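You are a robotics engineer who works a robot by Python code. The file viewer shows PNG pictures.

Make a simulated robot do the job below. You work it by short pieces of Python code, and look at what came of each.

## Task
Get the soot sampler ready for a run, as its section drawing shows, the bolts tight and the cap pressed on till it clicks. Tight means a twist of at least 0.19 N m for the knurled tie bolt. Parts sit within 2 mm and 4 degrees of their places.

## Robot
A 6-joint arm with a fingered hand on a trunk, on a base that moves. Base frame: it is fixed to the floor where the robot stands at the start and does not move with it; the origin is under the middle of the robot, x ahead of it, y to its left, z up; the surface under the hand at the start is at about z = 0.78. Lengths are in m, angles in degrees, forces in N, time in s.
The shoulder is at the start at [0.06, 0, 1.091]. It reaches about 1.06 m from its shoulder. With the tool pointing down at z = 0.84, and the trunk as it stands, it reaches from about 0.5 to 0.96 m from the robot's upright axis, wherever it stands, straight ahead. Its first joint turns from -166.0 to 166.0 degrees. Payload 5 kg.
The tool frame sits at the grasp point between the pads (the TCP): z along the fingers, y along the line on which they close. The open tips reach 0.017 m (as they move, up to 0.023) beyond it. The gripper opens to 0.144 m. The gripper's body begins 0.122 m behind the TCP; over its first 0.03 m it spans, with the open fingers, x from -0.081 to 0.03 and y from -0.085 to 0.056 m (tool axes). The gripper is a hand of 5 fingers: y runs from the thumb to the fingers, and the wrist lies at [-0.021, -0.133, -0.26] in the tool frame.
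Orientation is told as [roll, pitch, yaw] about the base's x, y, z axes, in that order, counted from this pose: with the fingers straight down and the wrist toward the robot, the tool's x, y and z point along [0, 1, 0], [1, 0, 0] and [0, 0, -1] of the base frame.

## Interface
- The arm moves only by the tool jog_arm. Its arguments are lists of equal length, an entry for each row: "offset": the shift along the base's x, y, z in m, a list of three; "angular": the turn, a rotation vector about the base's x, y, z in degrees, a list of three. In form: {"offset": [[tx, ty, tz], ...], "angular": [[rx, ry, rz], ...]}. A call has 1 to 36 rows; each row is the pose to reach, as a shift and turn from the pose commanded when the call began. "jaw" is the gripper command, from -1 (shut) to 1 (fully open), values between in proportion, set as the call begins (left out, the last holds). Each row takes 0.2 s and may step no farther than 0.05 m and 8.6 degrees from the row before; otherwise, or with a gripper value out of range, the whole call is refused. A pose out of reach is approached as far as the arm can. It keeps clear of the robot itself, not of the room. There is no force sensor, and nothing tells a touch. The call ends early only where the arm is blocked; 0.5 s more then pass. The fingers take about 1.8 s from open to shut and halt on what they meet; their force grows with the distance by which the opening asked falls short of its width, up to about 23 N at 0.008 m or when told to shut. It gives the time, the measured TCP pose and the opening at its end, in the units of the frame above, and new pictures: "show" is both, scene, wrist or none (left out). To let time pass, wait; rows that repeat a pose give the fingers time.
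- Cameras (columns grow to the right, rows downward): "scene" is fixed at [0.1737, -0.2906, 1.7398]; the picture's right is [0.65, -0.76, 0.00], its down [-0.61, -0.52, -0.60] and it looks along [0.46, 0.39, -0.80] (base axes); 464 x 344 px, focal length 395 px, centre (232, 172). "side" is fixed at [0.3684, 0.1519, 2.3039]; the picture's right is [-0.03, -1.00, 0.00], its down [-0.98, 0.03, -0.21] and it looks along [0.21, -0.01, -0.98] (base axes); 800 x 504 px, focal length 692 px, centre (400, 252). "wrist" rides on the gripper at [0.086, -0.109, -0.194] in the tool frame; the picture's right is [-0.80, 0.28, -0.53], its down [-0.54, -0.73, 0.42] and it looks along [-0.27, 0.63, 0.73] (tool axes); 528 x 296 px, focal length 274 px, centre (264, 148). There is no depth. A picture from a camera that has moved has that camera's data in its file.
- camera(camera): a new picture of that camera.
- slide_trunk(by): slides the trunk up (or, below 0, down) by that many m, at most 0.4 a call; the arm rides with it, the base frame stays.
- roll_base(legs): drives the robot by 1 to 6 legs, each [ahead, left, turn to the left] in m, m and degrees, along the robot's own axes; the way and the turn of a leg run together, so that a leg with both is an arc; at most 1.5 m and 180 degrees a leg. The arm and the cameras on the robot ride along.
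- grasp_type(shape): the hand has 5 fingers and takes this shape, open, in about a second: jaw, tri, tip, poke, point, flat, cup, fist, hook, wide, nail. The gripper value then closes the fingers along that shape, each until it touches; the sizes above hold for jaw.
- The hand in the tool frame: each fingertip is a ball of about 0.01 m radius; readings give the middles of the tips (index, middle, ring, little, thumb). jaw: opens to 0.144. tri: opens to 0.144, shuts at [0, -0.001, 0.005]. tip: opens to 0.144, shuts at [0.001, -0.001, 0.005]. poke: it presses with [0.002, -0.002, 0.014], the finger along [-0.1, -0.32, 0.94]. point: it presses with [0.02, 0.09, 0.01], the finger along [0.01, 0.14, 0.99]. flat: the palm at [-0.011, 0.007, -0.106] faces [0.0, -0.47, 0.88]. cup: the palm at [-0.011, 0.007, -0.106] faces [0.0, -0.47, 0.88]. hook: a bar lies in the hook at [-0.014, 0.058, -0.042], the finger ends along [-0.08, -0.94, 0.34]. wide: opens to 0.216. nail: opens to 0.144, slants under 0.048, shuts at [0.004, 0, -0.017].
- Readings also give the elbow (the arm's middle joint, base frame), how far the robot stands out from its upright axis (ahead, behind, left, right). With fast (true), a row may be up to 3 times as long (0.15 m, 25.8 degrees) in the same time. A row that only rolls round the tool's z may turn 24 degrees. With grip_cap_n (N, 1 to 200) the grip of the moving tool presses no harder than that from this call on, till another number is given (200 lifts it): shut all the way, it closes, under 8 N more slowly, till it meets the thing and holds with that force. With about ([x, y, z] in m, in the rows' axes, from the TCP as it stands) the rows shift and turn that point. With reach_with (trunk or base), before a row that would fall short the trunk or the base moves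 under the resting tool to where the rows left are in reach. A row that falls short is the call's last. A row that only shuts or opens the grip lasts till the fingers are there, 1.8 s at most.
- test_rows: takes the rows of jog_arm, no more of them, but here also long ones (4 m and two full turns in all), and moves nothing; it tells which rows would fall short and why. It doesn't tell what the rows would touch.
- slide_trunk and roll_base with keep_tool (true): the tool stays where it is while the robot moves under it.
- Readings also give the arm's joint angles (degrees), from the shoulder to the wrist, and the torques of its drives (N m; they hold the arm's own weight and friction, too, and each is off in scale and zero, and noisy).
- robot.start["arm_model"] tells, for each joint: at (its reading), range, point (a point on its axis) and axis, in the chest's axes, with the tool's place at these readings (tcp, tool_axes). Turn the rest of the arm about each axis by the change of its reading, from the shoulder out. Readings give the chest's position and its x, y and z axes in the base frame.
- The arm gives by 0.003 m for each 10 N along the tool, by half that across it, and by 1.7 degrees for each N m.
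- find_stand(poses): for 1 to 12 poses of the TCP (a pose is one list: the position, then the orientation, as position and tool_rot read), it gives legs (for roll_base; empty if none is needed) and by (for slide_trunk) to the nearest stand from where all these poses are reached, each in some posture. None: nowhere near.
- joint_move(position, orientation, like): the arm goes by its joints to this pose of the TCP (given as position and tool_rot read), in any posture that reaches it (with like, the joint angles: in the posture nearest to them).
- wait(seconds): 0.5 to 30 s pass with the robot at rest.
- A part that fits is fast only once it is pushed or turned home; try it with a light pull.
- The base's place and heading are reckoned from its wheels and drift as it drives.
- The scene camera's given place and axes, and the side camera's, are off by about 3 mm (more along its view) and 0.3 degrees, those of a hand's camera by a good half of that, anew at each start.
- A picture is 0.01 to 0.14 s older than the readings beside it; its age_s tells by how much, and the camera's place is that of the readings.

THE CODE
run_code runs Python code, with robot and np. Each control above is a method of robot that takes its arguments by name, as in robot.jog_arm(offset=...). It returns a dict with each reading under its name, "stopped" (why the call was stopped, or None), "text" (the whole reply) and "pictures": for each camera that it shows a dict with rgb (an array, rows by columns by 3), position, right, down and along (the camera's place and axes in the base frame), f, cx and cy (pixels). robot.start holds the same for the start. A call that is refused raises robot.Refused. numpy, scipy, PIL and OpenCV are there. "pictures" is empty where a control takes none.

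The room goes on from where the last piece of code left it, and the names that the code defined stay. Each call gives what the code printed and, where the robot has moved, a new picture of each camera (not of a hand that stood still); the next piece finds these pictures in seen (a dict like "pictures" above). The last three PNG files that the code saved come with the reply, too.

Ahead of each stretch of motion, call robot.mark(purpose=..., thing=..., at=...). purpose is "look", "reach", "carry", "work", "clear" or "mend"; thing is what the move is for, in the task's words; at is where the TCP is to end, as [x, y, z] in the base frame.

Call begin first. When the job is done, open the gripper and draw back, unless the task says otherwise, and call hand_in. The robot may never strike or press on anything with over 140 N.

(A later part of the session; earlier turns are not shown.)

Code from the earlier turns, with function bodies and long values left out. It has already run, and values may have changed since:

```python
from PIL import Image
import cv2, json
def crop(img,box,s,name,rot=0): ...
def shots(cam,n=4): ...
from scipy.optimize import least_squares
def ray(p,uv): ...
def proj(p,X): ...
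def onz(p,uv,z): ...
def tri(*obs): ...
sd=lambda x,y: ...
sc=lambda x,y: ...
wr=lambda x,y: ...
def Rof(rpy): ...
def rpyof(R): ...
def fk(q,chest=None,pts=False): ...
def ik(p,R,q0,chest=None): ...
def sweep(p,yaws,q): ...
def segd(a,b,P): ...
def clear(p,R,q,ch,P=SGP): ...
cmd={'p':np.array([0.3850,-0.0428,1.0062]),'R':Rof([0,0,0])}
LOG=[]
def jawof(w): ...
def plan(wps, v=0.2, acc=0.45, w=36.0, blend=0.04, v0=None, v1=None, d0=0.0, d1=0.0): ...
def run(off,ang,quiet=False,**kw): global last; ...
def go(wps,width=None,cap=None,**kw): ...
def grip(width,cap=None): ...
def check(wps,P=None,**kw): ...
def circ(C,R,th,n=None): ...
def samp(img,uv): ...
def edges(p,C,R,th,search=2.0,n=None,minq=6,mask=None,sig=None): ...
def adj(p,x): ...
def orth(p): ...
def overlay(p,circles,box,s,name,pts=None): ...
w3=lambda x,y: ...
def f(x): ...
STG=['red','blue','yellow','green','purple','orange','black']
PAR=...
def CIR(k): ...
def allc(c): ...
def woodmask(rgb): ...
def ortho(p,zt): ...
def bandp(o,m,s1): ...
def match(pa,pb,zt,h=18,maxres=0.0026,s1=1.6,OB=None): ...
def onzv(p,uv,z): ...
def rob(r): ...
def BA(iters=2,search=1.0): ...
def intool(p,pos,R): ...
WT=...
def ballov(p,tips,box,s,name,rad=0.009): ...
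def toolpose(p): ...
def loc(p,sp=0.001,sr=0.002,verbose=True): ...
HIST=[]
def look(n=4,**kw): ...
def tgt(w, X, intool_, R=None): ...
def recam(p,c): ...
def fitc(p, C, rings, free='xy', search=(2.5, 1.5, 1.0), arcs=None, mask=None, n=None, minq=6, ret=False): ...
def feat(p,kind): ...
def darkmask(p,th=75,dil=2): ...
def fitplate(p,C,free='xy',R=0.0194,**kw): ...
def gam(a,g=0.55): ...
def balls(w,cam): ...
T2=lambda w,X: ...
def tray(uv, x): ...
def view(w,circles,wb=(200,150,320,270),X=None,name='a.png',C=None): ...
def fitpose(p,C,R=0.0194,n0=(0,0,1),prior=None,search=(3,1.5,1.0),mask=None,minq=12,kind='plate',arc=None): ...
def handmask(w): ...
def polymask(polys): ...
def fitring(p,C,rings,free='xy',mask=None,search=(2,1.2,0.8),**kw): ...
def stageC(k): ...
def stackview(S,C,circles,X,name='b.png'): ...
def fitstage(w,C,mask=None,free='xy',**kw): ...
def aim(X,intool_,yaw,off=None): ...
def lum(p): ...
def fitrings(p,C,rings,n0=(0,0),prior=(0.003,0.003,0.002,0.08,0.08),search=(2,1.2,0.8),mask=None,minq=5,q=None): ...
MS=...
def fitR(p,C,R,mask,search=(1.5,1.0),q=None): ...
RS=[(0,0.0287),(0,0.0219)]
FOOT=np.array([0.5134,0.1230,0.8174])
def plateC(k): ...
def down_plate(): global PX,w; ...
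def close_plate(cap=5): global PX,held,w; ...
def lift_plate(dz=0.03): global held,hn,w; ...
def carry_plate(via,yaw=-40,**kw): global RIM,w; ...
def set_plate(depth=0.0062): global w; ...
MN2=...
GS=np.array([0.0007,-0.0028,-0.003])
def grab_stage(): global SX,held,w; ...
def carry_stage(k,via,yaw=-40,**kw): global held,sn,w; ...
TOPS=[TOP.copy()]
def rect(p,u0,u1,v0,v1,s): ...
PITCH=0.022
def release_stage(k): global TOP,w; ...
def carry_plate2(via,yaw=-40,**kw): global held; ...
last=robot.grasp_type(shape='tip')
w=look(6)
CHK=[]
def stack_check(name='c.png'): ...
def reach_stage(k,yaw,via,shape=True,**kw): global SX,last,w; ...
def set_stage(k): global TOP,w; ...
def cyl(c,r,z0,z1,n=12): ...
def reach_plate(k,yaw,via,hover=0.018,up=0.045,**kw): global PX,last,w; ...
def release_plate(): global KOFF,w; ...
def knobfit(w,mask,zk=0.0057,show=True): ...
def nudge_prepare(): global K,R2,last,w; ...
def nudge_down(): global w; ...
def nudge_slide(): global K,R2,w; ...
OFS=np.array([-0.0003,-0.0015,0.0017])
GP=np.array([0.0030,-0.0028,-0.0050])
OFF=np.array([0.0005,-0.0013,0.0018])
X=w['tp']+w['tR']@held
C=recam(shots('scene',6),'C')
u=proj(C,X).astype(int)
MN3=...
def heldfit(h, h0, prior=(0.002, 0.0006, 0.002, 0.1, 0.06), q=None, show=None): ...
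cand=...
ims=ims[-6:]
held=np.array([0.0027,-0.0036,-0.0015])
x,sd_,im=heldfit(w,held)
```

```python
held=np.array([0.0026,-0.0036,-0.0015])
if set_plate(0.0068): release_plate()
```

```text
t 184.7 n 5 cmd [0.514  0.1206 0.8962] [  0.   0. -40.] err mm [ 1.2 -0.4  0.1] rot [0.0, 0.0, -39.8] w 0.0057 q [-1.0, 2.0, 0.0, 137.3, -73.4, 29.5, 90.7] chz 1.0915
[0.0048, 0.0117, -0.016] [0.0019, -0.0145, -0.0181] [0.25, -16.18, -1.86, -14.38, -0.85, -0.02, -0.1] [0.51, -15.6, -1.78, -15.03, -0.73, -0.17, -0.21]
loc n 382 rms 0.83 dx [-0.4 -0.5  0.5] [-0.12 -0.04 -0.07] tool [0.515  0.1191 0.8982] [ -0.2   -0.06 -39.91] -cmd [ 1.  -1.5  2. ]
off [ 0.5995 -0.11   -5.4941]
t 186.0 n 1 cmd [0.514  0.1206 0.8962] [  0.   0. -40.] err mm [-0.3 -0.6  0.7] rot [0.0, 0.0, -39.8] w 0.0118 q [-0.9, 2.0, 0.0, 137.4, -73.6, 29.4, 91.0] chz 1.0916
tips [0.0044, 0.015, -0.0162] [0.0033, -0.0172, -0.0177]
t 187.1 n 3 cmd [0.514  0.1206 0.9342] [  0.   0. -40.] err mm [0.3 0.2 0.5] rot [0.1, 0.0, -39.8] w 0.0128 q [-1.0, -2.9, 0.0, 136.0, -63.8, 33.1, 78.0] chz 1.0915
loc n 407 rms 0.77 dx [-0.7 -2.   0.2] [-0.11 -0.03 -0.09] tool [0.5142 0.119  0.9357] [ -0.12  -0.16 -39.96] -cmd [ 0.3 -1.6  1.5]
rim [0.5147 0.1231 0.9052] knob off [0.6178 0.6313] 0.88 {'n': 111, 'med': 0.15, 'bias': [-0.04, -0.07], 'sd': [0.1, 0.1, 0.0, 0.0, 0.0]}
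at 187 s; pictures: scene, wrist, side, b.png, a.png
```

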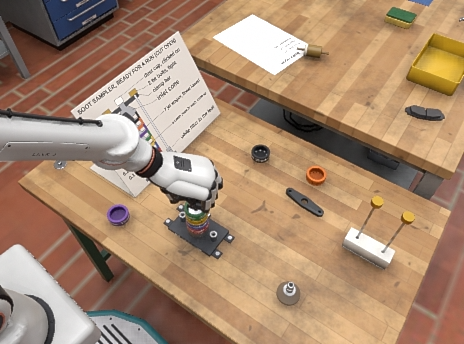

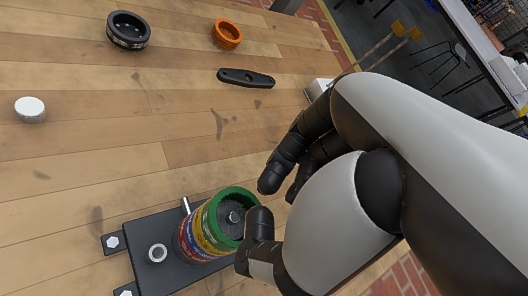

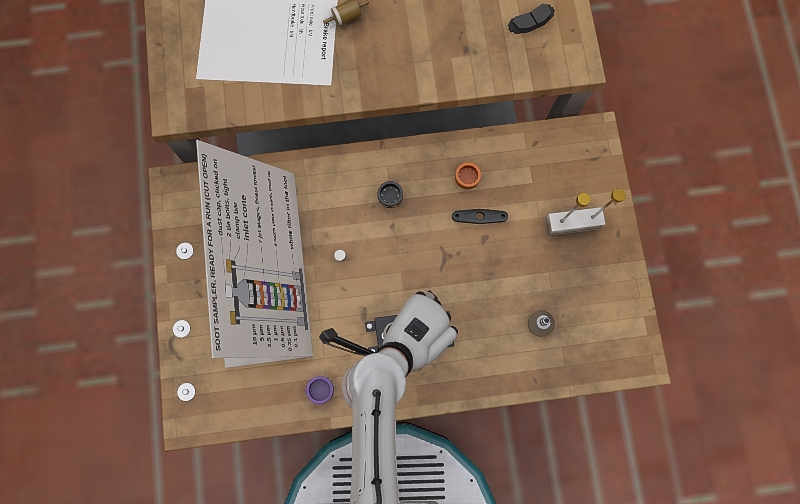

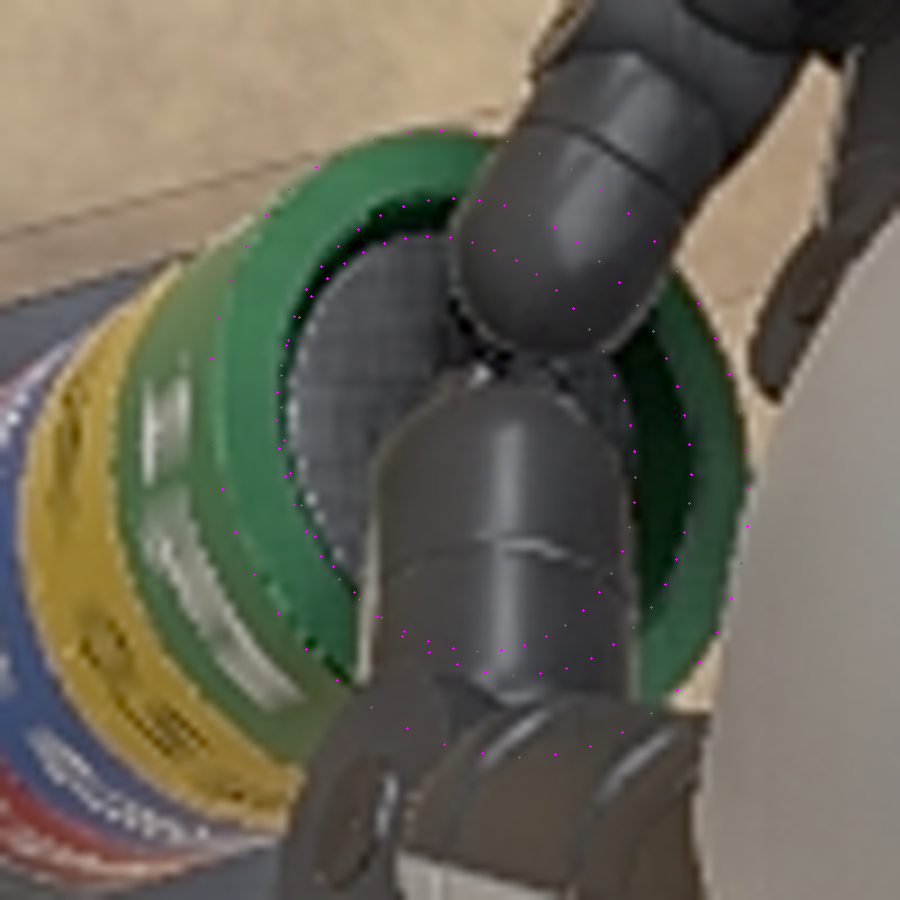

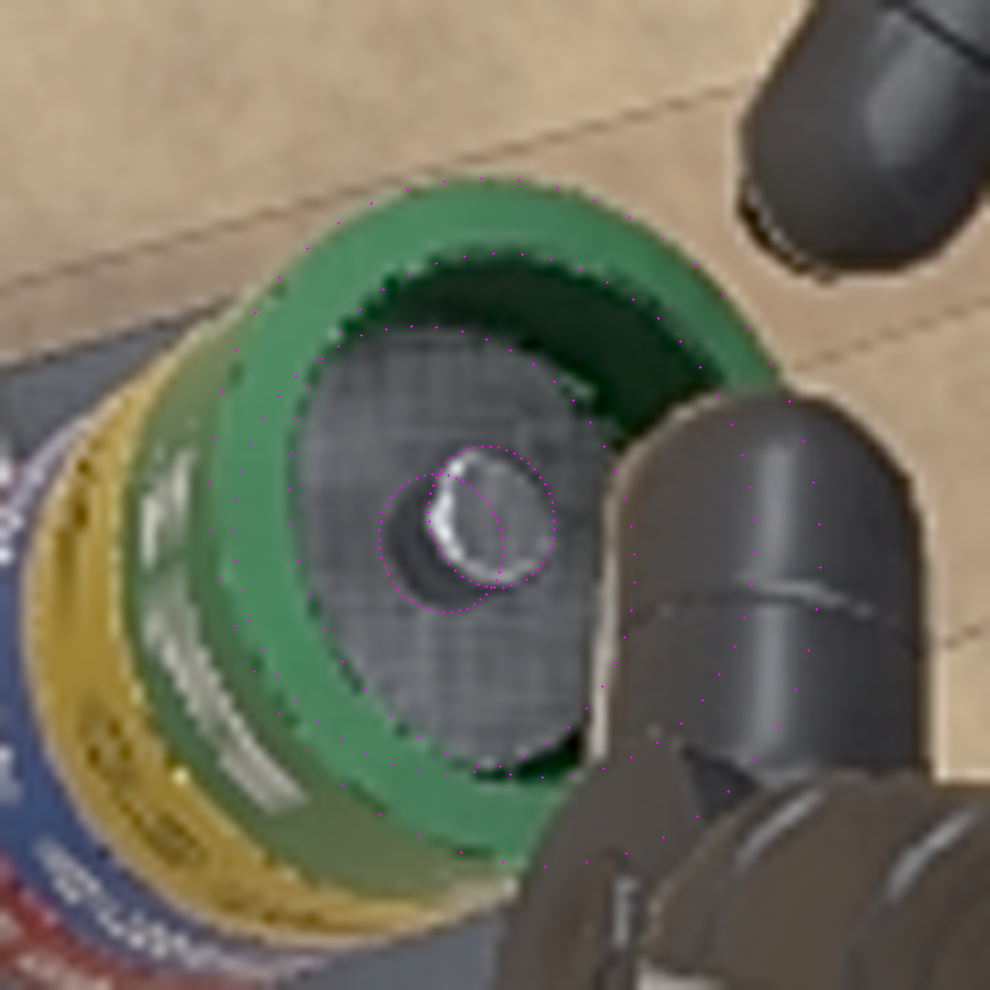

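```python
import inspect
print([t[0] for t in TOPS])
stack_check()
```

```text
[np.float64(0.5139), array([0.5136, 0.1232, 0.8613]), array([0.514 , 0.123 , 0.8833]), array([0.5135, 0.1235, 0.9053])]
side top [-0.0116  0.9477  0.    ] 66 0.29
  plate [  0.467   -1.2092 -15.    ] 9 0.13
scene top [-0.113  -1.0486  0.    ] 112 0.25
at 187 s; pictures: c.png
```

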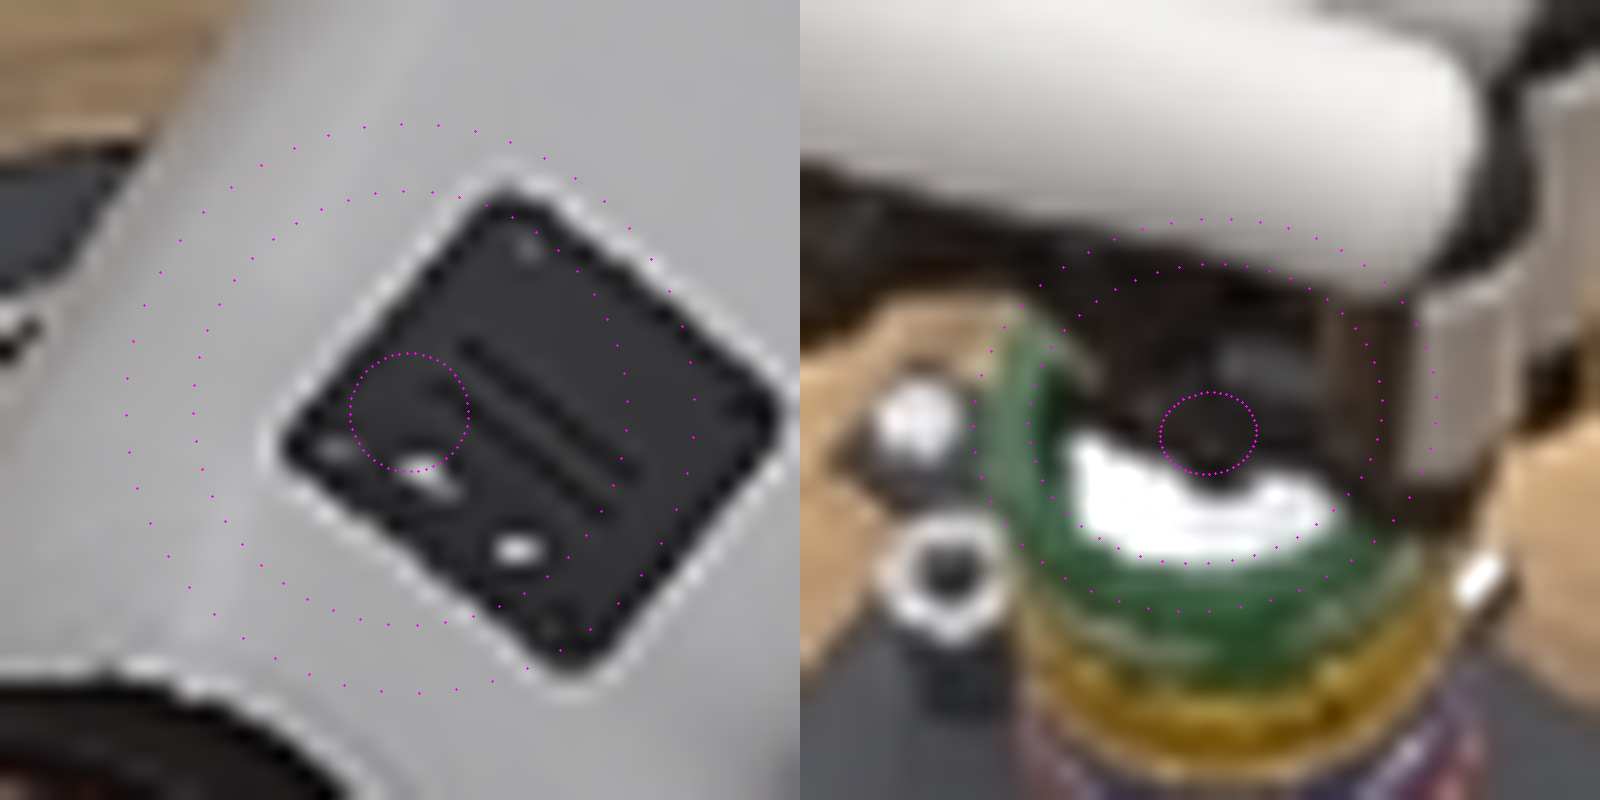

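```python
w=look(8)
print(w['tp'],cmd['p'])
R2,K=knobfit(w,MN2,0.0057)
Image.fromarray(cv2.resize(w['rgb'],None,fx=3,fy=3,interpolation=cv2.INTER_CUBIC)).save('b.png')
```

```text
loc n 408 rms 0.77 dx [-0.7 -2.   0.2] [-0.11 -0.03 -0.09] tool [0.5142 0.119  0.9357] [ -0.12  -0.16 -39.96] -cmd [ 0.3 -1.6  1.5]
[0.5142 0.119  0.9357] [0.514  0.1206 0.9342]
rim [0.5147 0.123  0.9052] knob off [0.6145 0.6585] 0.9 {'n': 110, 'med': 0.15, 'bias': [-0.05, -0.07], 'sd': [0.1, 0.1, 0.0, 0.0, 0.0]}
at 187 s; pictures: a.png, b.png
```

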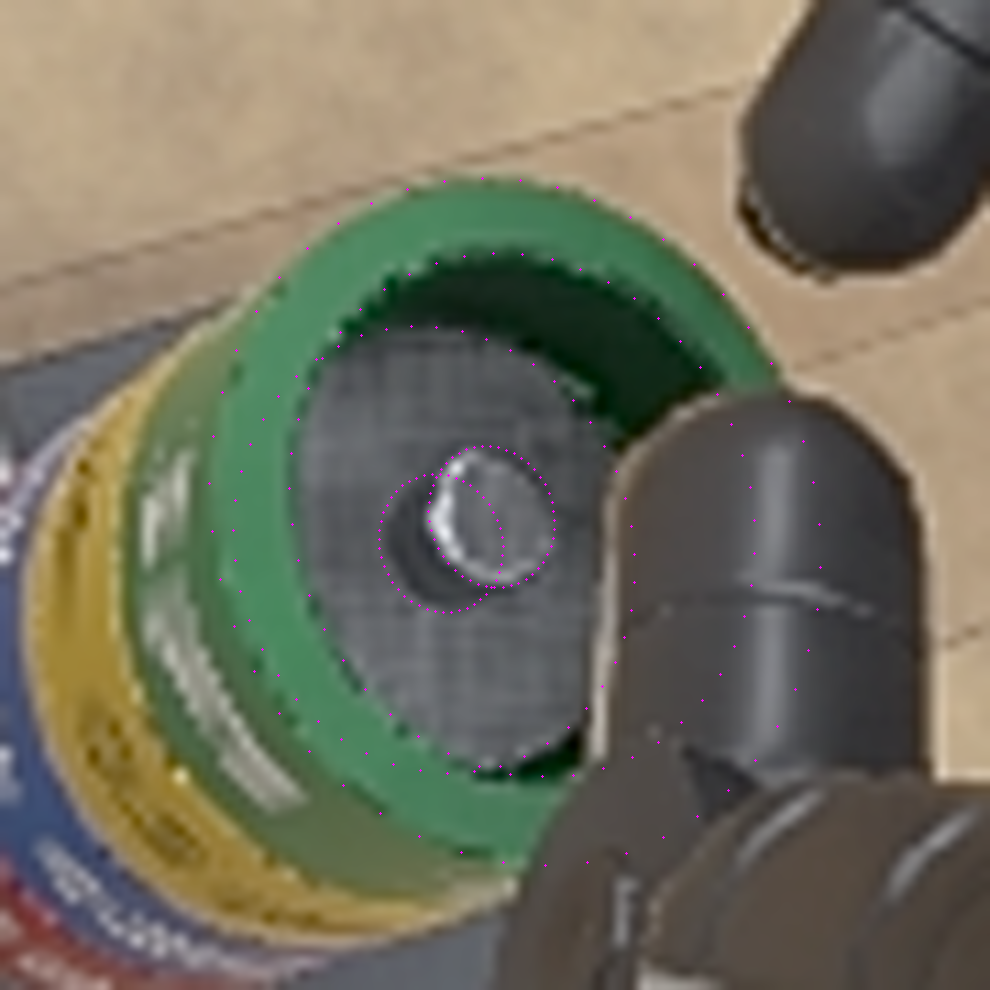

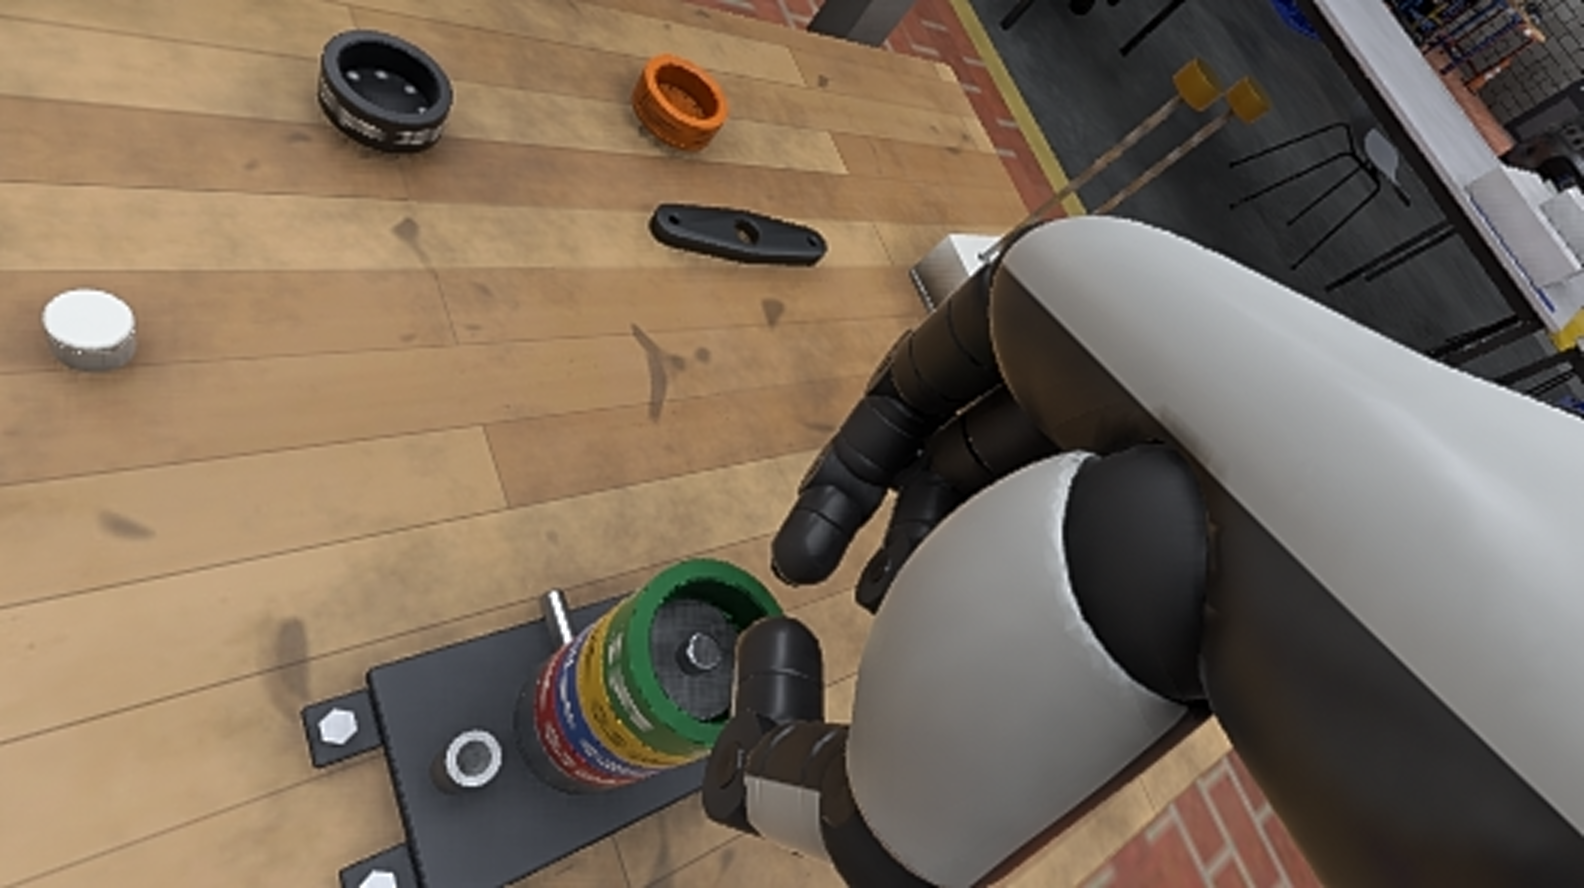

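```python
print(GS,GP,OFF,OFS,RS)
X=stageC('purple') if 'purplex' in PAR else None
print(X, STG)
for yaw in(-35,-40,-45,-50):
    p=aim(X,[GS[0],GS[1],0.030],yaw)
    print(yaw,p)
    check([([0.44,0.245,0.93],yaw),(p+[0,0,0.03],yaw),(p,yaw),(p-[0,0,0.036],yaw)])
```

```text
[ 0.0007 -0.0028 -0.003 ] [ 0.003  -0.0028 -0.005 ] [ 0.0005 -0.0013  0.0018] [-0.0003 -0.0015  0.0017] [(0, 0.0287), (0, 0.0219)]
[0.3989 0.3177 0.8084] ['red', 'blue', 'yellow', 'green', 'purple', 'orange', 'black']
-35 [0.4002 0.3168 0.8366]
rows 10 qmin [-40. -10.   0. 137. -87.  34.  79.] qmax [ -2.  12.   0. 147. -64.  48. 133.] maxstep [ 7.  7.  0.  3.  6.  4. 11.] clear [0.091 0.069 0.023]
every row is in reach
fingertips at the last pose, as now bent (base frame): [[0.417, 0.31, 0.815], [0.389, 0.31, 0.868], [0.372, 0.294, 0.879], [0.362, 0.281, 0.889], [0.388, 0.33, 0.818]]
-40 [0.4    0.3167 0.8366]
rows 10 qmin [-41.  -9.   0. 137. -82.  34.  79.] qmax [ -2.  13.   0. 145. -64.  51. 132.] maxstep [ 7.  7.  0.  2.  5.  5. 10.] clear [0.088 0.057 0.027]
every row is in reach
fingertips at the last pose, as now bent (base frame): [[0.416, 0.309, 0.815], [0.388, 0.311, 0.868], [0.37, 0.296, 0.879], [0.359, 0.284, 0.889], [0.389, 0.331, 0.818]]
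-45 [0.3998 0.3165 0.8366]
rows 10 qmin [-42.  -8.   0. 137. -78.  34.  80.] qmax [ -2.  14.   0. 143. -65.  55. 132.] maxstep [7. 6. 0. 2. 4. 6. 9.] clear [0.086 0.045 0.031]
every row is in reach
fingertips at the last pose, as now bent (base frame): [[0.415, 0.307, 0.815], [0.388, 0.312, 0.868], [0.368, 0.299, 0.879], [0.356, 0.288, 0.889], [0.39, 0.331, 0.818]]
-50 [0.3996 0.3164 0.8366]
rows 10 qmin [-42.  -6.   0. 137. -74.  35.  80.] qmax [ -3.  16.   0. 141. -65.  58. 132.] maxstep [7. 6. 0. 2. 3. 7. 9.] clear [0.083 0.034 0.034]
every row is in reach
fingertips at the last pose, as now bent (base frame): [[0.414, 0.306, 0.815], [0.387, 0.313, 0.868], [0.367, 0.302, 0.879], [0.353, 0.291, 0.889], [0.391, 0.332, 0.818]]
at 187 s; pictures: scene, wrist, side
```

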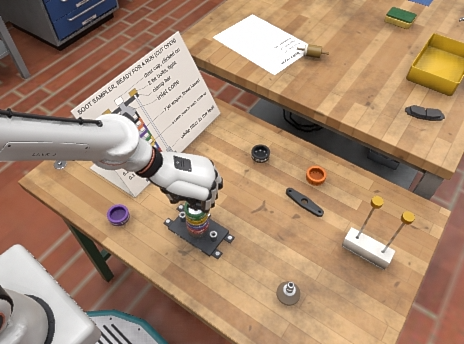

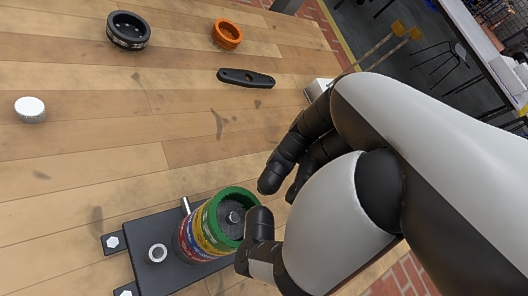

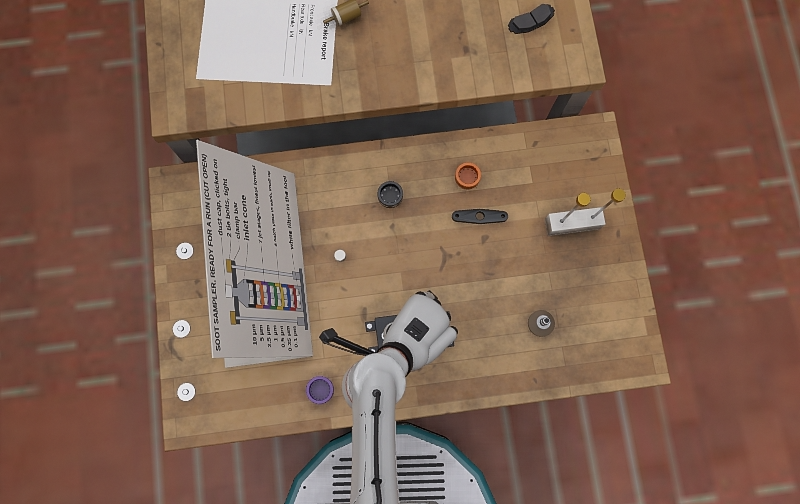

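```python
TOP=np.array([0.5145,0.1230,0.9052])
reach_stage('purple',-40,[([0.455,0.215,0.948],-40)],shape=True,v=0.16,blend=0.045)
```

```text
rows 11 qmin [-41. -10.   0. 137. -76.  34.  79.] qmax [ -2.   6.   0. 145. -64.  51. 122.] maxstep [5. 4. 0. 2. 3. 4. 7.] clear [0.099 0.058 0.038]
every row is in reach
fingertips at the last pose, as now bent (base frame): [[0.461, 0.266, 0.832], [0.388, 0.311, 0.904], [0.37, 0.296, 0.915], [0.359, 0.284, 0.925], [0.341, 0.368, 0.833]]
t 190.6 n 11 cmd [0.4    0.3167 0.8366] [  0.   0. -40.] err mm [-0.5  0.8  0.3] rot [0.0, 0.1, -39.9] w 0.0696 q [-40.9, 6.4, 0.0, 145.1, -76.1, 48.4, 122.0] chz 1.0897
loc n 235 rms 0.92 dx [ 0.7 -0.7  0.3] [-0.19  0.06 -0.1 ] tool [0.3998 0.3151 0.8383] [ -0.23  -0.13 -39.89] -cmd [-0.2 -1.5  1.6]
[0.3983 0.3181 0.8084] {'n': 173, 'med': 0.21, 'bias': [-0.18, -0.08], 'sd': [0.1, 0.1, 0.0, 0.0, 0.0]} [ 0.0014 -0.0031  0.0298] [[-0.0002  0.0462  0.0055]
 [ 0.0004 -0.0466  0.0049]]
side top [ 0.3882 -0.785  -0.0001] 194 0.24
  plate [  0.1664   0.9654 -14.9999] 100 0.19
scene top [ 0.0201 -0.3668 -0.    ] 196 0.16
at 191 s; pictures: scene, wrist, side, a.png, c.png
```

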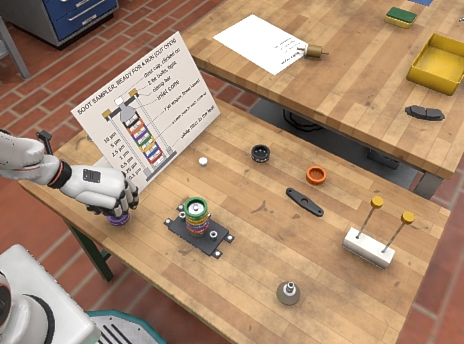

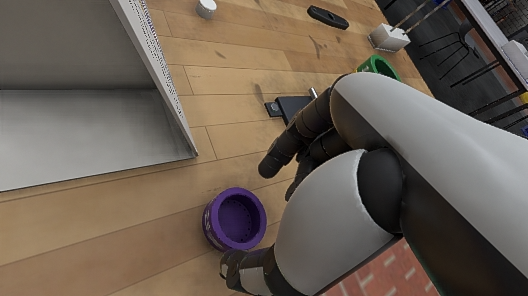

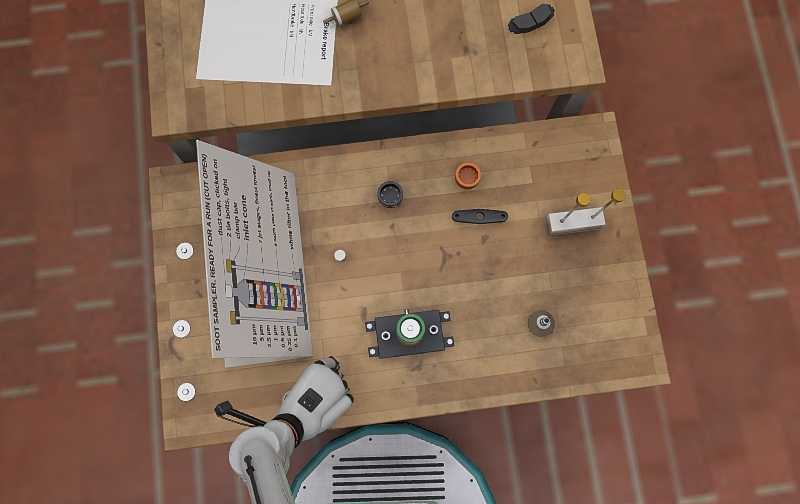

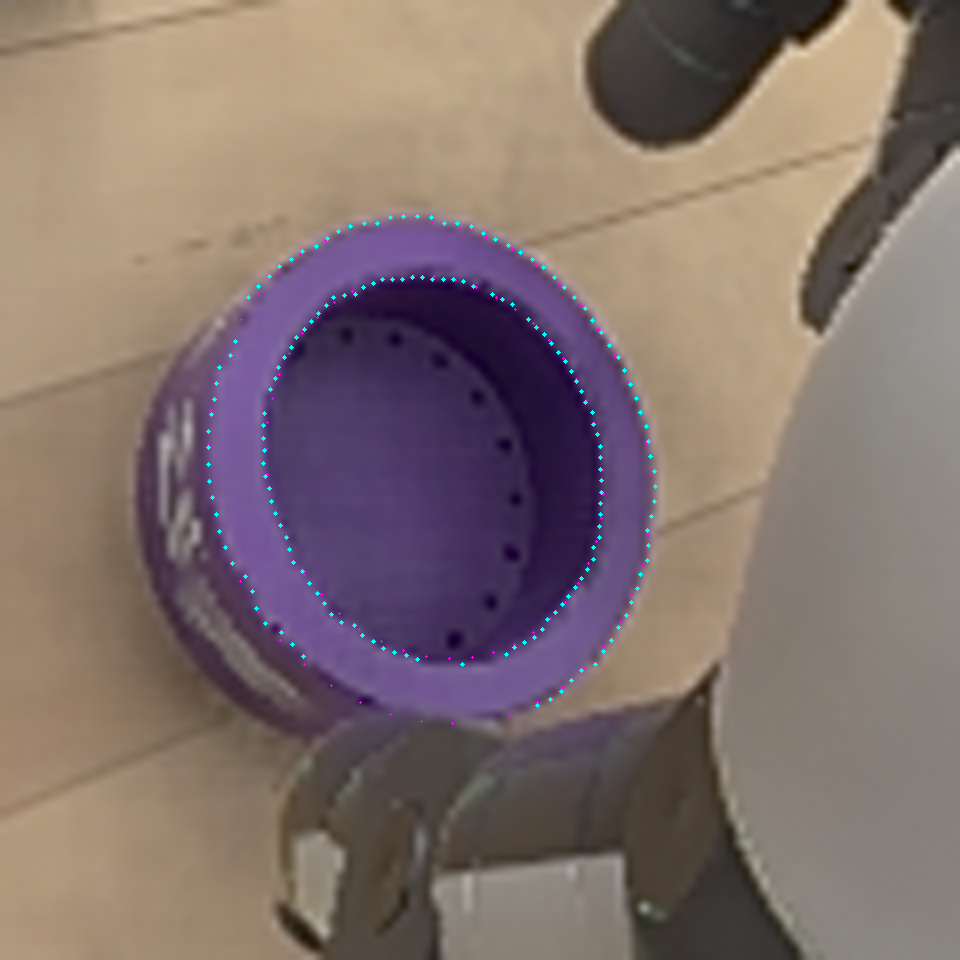

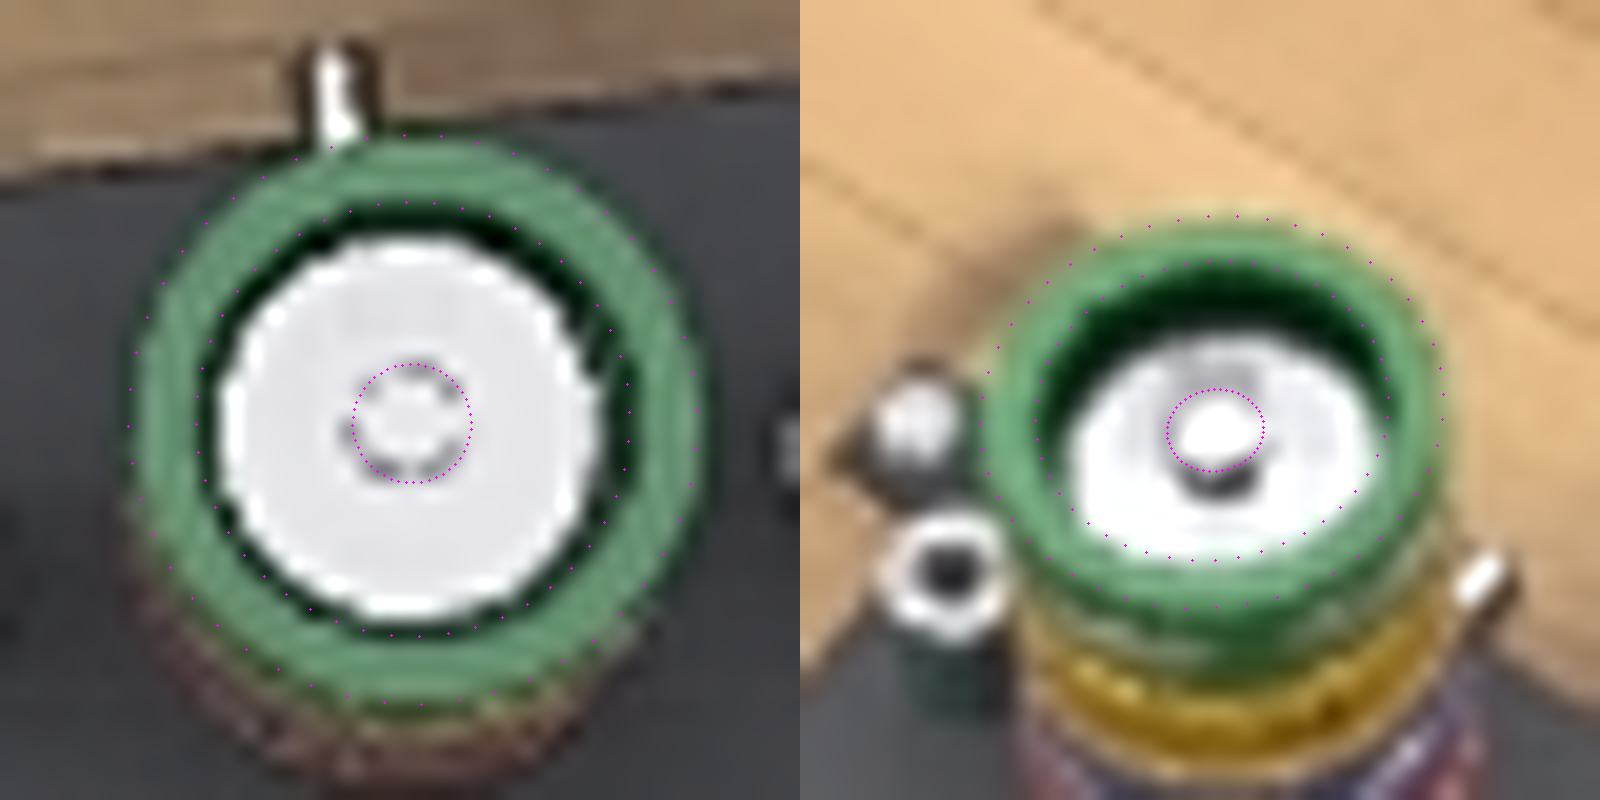

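```python
for T_,S_,C_ in CHK:
    o=[]
    for P_ in(S_,C_):
        X,n,info=fitrings(P_,T_,RS,prior=(0.003,0.003,1e-5,1e-4,1e-4),q=P_,search=(1.2,0.8));o.append((np.round((X[:2]-[0.5134,0.1230])*1e3,2),info['n'],info['med']))
    print(T_,o)
```

```text
[0.5138 0.1231 0.8613] [(array([ 0.87, -0.1 ]), 198, 0.26), (array([ 0.43, -0.2 ]), 190, 0.18)]
[0.5138 0.1231 0.8833] [(array([0.28, 0.01]), 190, 0.18), (array([ 0.15, -0.25]), 154, 0.15)]
[0.5136 0.1233 0.9052] [(array([0.19, 1.25]), 66, 0.29), (array([ 0.09, -0.75]), 112, 0.25)]
[0.5145 0.123  0.9052] [(array([ 1.49, -0.79]), 194, 0.24), (array([ 1.12, -0.37]), 196, 0.16)]
at 191 s; pictures: none, as the robot has not moved
```

```python
TOP=np.array([0.5146,0.1228,0.9052])
if grab_stage():
    z=TOP[2]+0.047
    carry_stage('purple',[(cmd['p']+[0.004,-0.008,0.085],None),([0.47,0.195,z+0.004],-40),([0.5145,0.1225,z],-40)],v=0.18,acc=0.35,blend=0.045)
```

```text
t 191.9 n 4 cmd [0.4003 0.3173 0.8038] [  0.   0. -40.] err mm [ 1.1  0.9 -1.3] rot [0.0, 0.2, -39.9] w 0.0696 q [-40.8, 12.6, 0.0, 144.6, -81.6, 45.6, 131.0] chz 1.0897
t 193.2 n 1 cmd [0.4003 0.3173 0.8038] [  0.   0. -40.] err mm [ 0.7  1.1 -1.4] rot [0.0, 0.0, -39.9] w 0.0545 q [-40.9, 12.6, 0.0, 144.6, -81.6, 45.6, 131.1] chz 1.0896
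tips [-0.0005, 0.038, 0.0051] [0.0, -0.0376, 0.0039]
loc n 187 rms 0.91 dx [-0.4 -0.2  0.9] [-0.19  0.08 -0.09] tool [0.4006 0.3166 0.8062] [ -0.18  -0.06 -39.91] -cmd [ 0.3 -0.7  2.4]
[0.3989 0.3177 0.8084] [-0.4001  0.0759] {'n': 151, 'med': 0.18, 'bias': [-0.03, 0.06], 'sd': [0.1, 0.1, 0.0, 0.4, 0.2]} [-0.0003 -0.002  -0.0023]
rows 12 qmin [-41. -10.   0. 135. -80.  34.  74.] qmax [ -1.  11.   0. 145. -61.  52. 129.] maxstep [6. 6. 0. 2. 4. 4. 9.] clear [0.091 0.057 0.028]
every row is in reach
fingertips at the last pose, as now bent (base frame): [[0.545, 0.099, 0.93], [0.504, 0.117, 1.006], [0.487, 0.103, 1.016], [0.476, 0.091, 1.025], [0.489, 0.147, 0.931]]
t 196.0 n 12 cmd [0.5166 0.1232 0.9352] [  0.   0. -40.] err mm [0.  0.2 0.6] rot [0.0, 0.2, -39.7] w 0.0537 q [-1.3, -2.7, 0.0, 135.4, -63.2, 33.5, 77.4] chz 1.0904
loc n 417 rms 0.79 dx [-0.1 -0.5 -0.2] [-0.17 -0.02 -0.1 ] tool [0.5166 0.1216 0.9368] [ -0.18   0.05 -39.84] -cmd [ 0.  -1.6  1.6]
held [-0.0002 -0.002  -0.0023] was [-0.0003 -0.002  -0.0023] [-0.4067 -0.6403] {'n': 134, 'med': 0.19, 'bias': [-0.06, 0.12], 'sd': [0.1, 0.1, 0.0, 0.4, 0.2]}
rim [0.5145 0.122  0.9052] {'n': 22, 'med': 0.29, 'bias': [0.11], 'sd': [0.3, 0.1, 0.0, 0.0, 0.0]} spigot off [0.5549 0.1996 7.8844]
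at 196 s; pictures: scene, wrist, side, b.png, a.png
```

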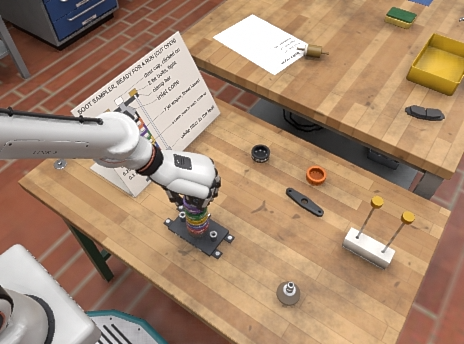

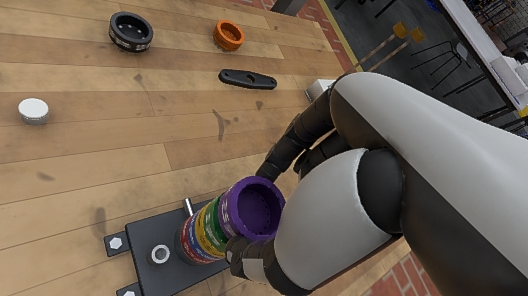

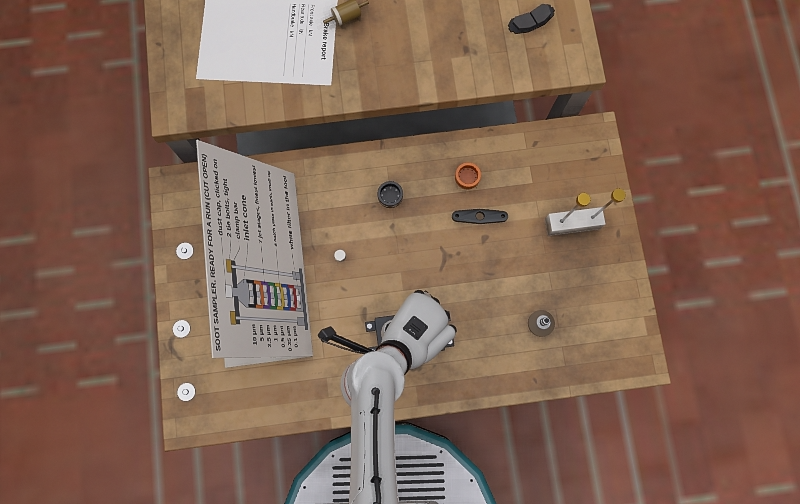

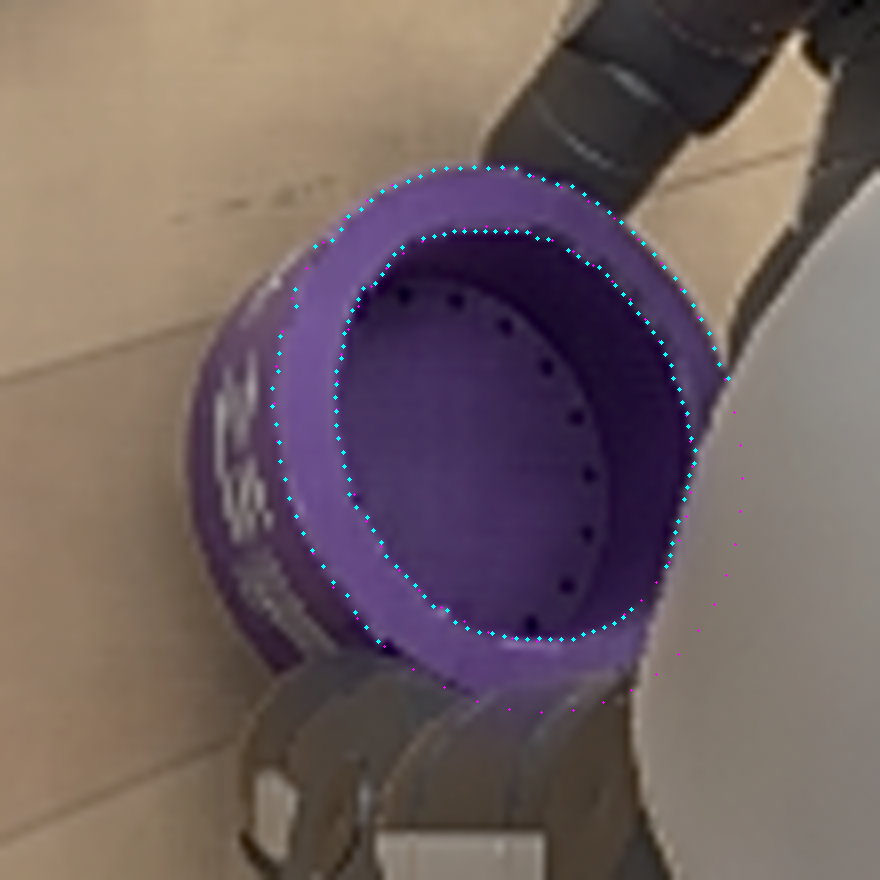

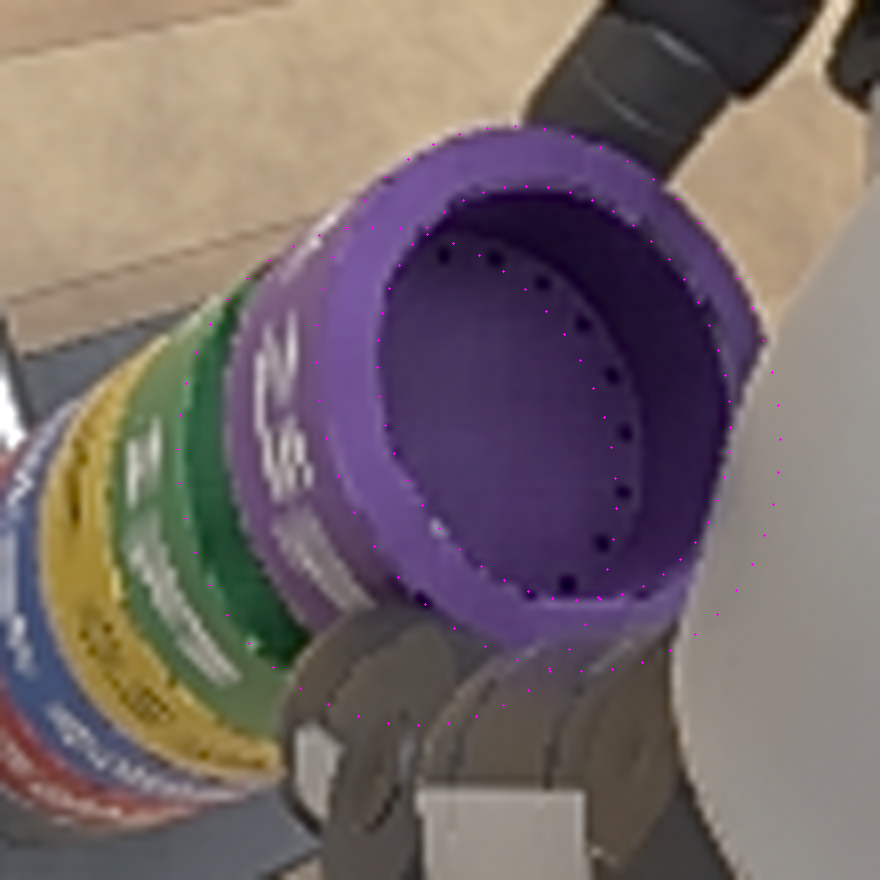

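```python
def seatview(name='b.png'):
    global w
    w=look()
    X,n,info=fitrings(w,TOP+[0,0,PITCH],RS,mask=MS,prior=(0.003,0.003,1e-5,0.05,0.05));print('set(fixed z)',(X-FOOT)[:2]*1e3,np.degrees(n[:2]),info,T2(w,X))
    X2,n,info=fitrings(w,w['tp']+w['tR']@held,RS,mask=MS,prior=(0.0004,0.0004,0.003,0.08,0.08));print('set(free z)',(X2-FOOT)[:2]*1e3,(X2-TOP)[2]*1e3,np.degrees(n[:2]),info,T2(w,X2))
    wg=dict(w);wg['rgb']=gam(w['rgb'],0.7)
    cs=[(X,0.0287),(X,0.0219)]+[(np.r_[FOOT[:2],TOP[2]-PITCH*i],0.0287) for i in range(4)]
    overlay(wg,cs,(175,160,295,280),8,name)
    return X
print(FOOT)
tl=np.r_[sn[:2]*0.02,0]
pa=tgt(w,TOP+[0,0,0.0290]+tl,held);pb=tgt(w,TOP+[0,0,0.0238]+tl,held)
pc=tgt(w,np.array([0.5130,0.1231,TOP[2]+0.0220])+tl*0.7,held)
print(pa,pb,pc)
go([(pa,None),(pb,None),(pc,None)],v=0.018,blend=0.001,v1=0.004,d1=0.005)
print(last['fingertips'][0],last['fingertips'][4],last['joint torques'],LOG[-2][2]['joint torques'])
X=seatview()
```

```text
[0.5134 0.123  0.8174]
[0.5161 0.1231 0.9303] [0.5161 0.1231 0.9251] [0.5145 0.1234 0.9233]
t 198.1 n 9 cmd [0.5145 0.1234 0.9233] [  0.   0. -40.] err mm [-0.1 -1.1 -0.4] rot [0.0, 0.1, -39.7] w 0.0533 q [-1.5, -1.4, 0.0, 136.3, -66.2, 32.2, 81.6] chz 1.0903
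[0.0004, 0.0369, 0.0056] [0.0, -0.0376, 0.0039] [-0.04, -15.73, -1.85, -15.21, -0.95, -0.29, -0.11] [0.11, -16.45, -1.76, -15.76, -0.95, -0.37, -0.16]
loc n 405 rms 0.78 dx [-0.8 -0.7  0.6] [-0.19  0.   -0.05] tool [0.5153 0.1221 0.9248] [ -0.17  -0.07 -39.89] -cmd [ 0.8 -1.3  1.5]
set(fixed z) [0.3444 0.2956] [-0.0642 -0.2237] {'n': 138, 'med': 0.19, 'bias': [-0.07, 0.06], 'sd': [0.1, 0.1, 0.0, 0.4, 0.2]} [-0.0001 -0.0019 -0.0024]
set(free z) [0.3726 0.1346] 21.75932014057802 [-0.1964 -0.1257] {'n': 138, 'med': 0.2, 'bias': [-0.08, 0.07], 'sd': [0.1, 0.3, 0.4, 0.4, 0.3]} [-0.0002 -0.0018 -0.0022]
at 198 s; pictures: scene, wrist, side, b.png
```

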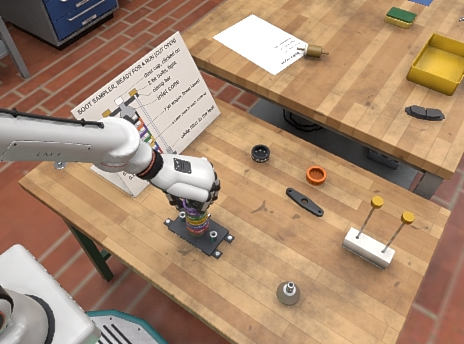

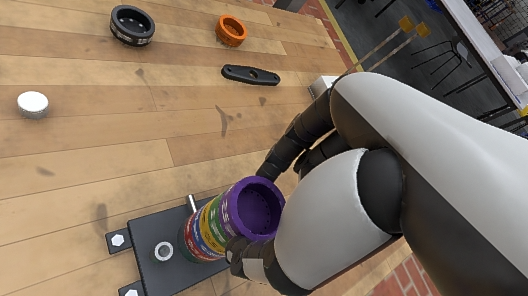

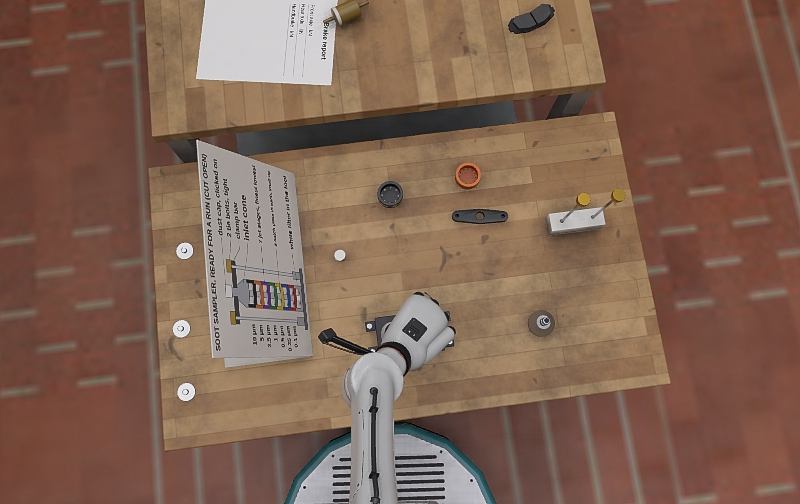

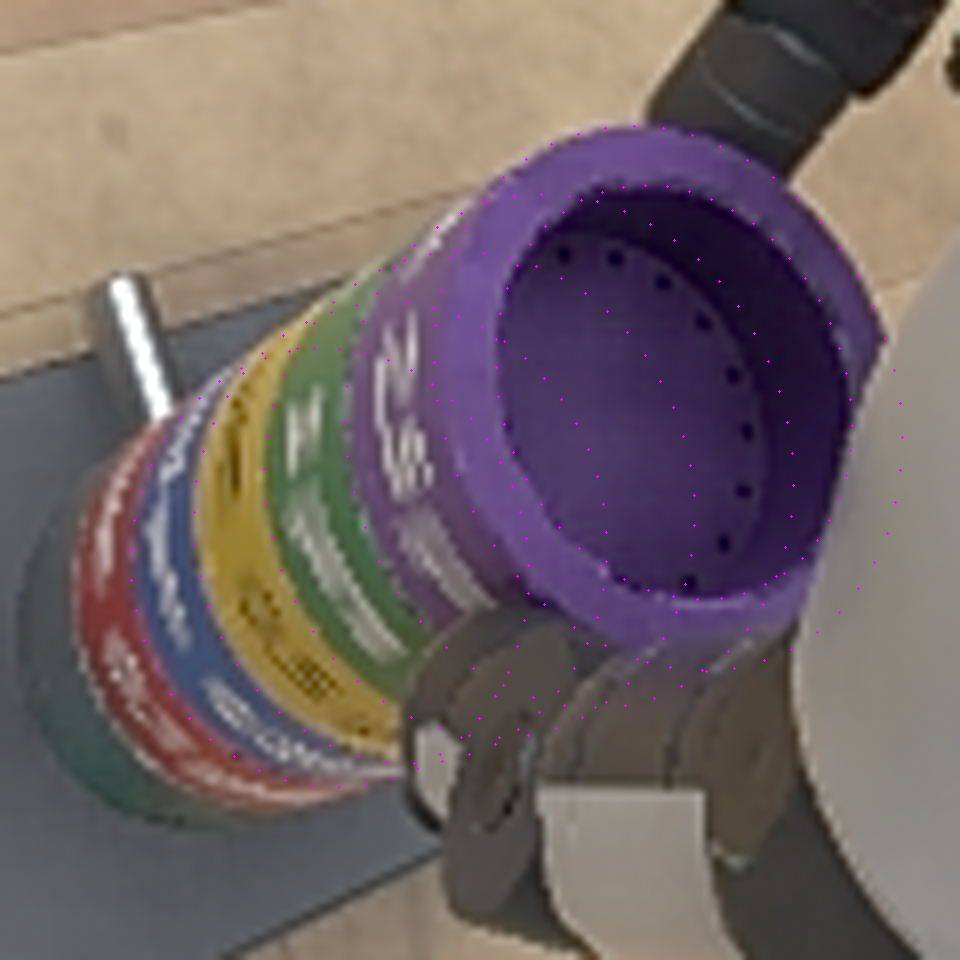

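```python
def silh(p,side,z0,z1,R=0.0287,ax=None,half=0.005,S=12):
    ax=FOOT[:2] if ax is None else np.array(ax)
    c=np.array(p['position']);d=c[:2]-ax;D=np.linalg.norm(d);a=np.arctan2(d[1],d[0])+side*np.arccos(R/D)
    e=np.array([np.cos(a),np.sin(a)]);zs=np.arange(z1,z0,-0.001/S*2);rs=R+np.arange(-half,half,0.001/S/2)
    Z,Rr=np.meshgrid(zs,rs,indexing='ij');X=np.stack([ax[0]+Rr*e[0],ax[1]+Rr*e[1],Z],-1)
    uv=proj(p,X.reshape(-1,3)).reshape(Z.shape+(2,)).astype(np.float32)
    im=cv2.remap(gam(p['rgb'],0.75),uv[...,0]-0.5,uv[...,1]-0.5,cv2.INTER_CUBIC)
    for k in(-2,-1,0,1,2):
        j=int(round((half+k*0.001)*1000*S*2));im[::8 if k else 3,j]=(255,0,255)
    print('dir deg',round(np.degrees(a)))
    return im
w=look(10)
S=recam(shots('side',6),'S');C=recam(shots('scene',8),'C')
ims=[silh(p_,s_,0.812,0.935) for p_,s_ in((w,-1),(w,1),(C,-1),(C,1))]
Image.fromarray(np.hstack(ims)).save('a.png')
```

```text
loc n 407 rms 0.78 dx [-0.8 -0.7  0.6] [-0.19  0.   -0.05] tool [0.5153 0.1221 0.9248] [ -0.17  -0.07 -39.89] -cmd [ 0.7 -1.3  1.5]
dir deg 23
dir deg 179
dir deg -216
dir deg -42
at 198 s; pictures: a.png
```

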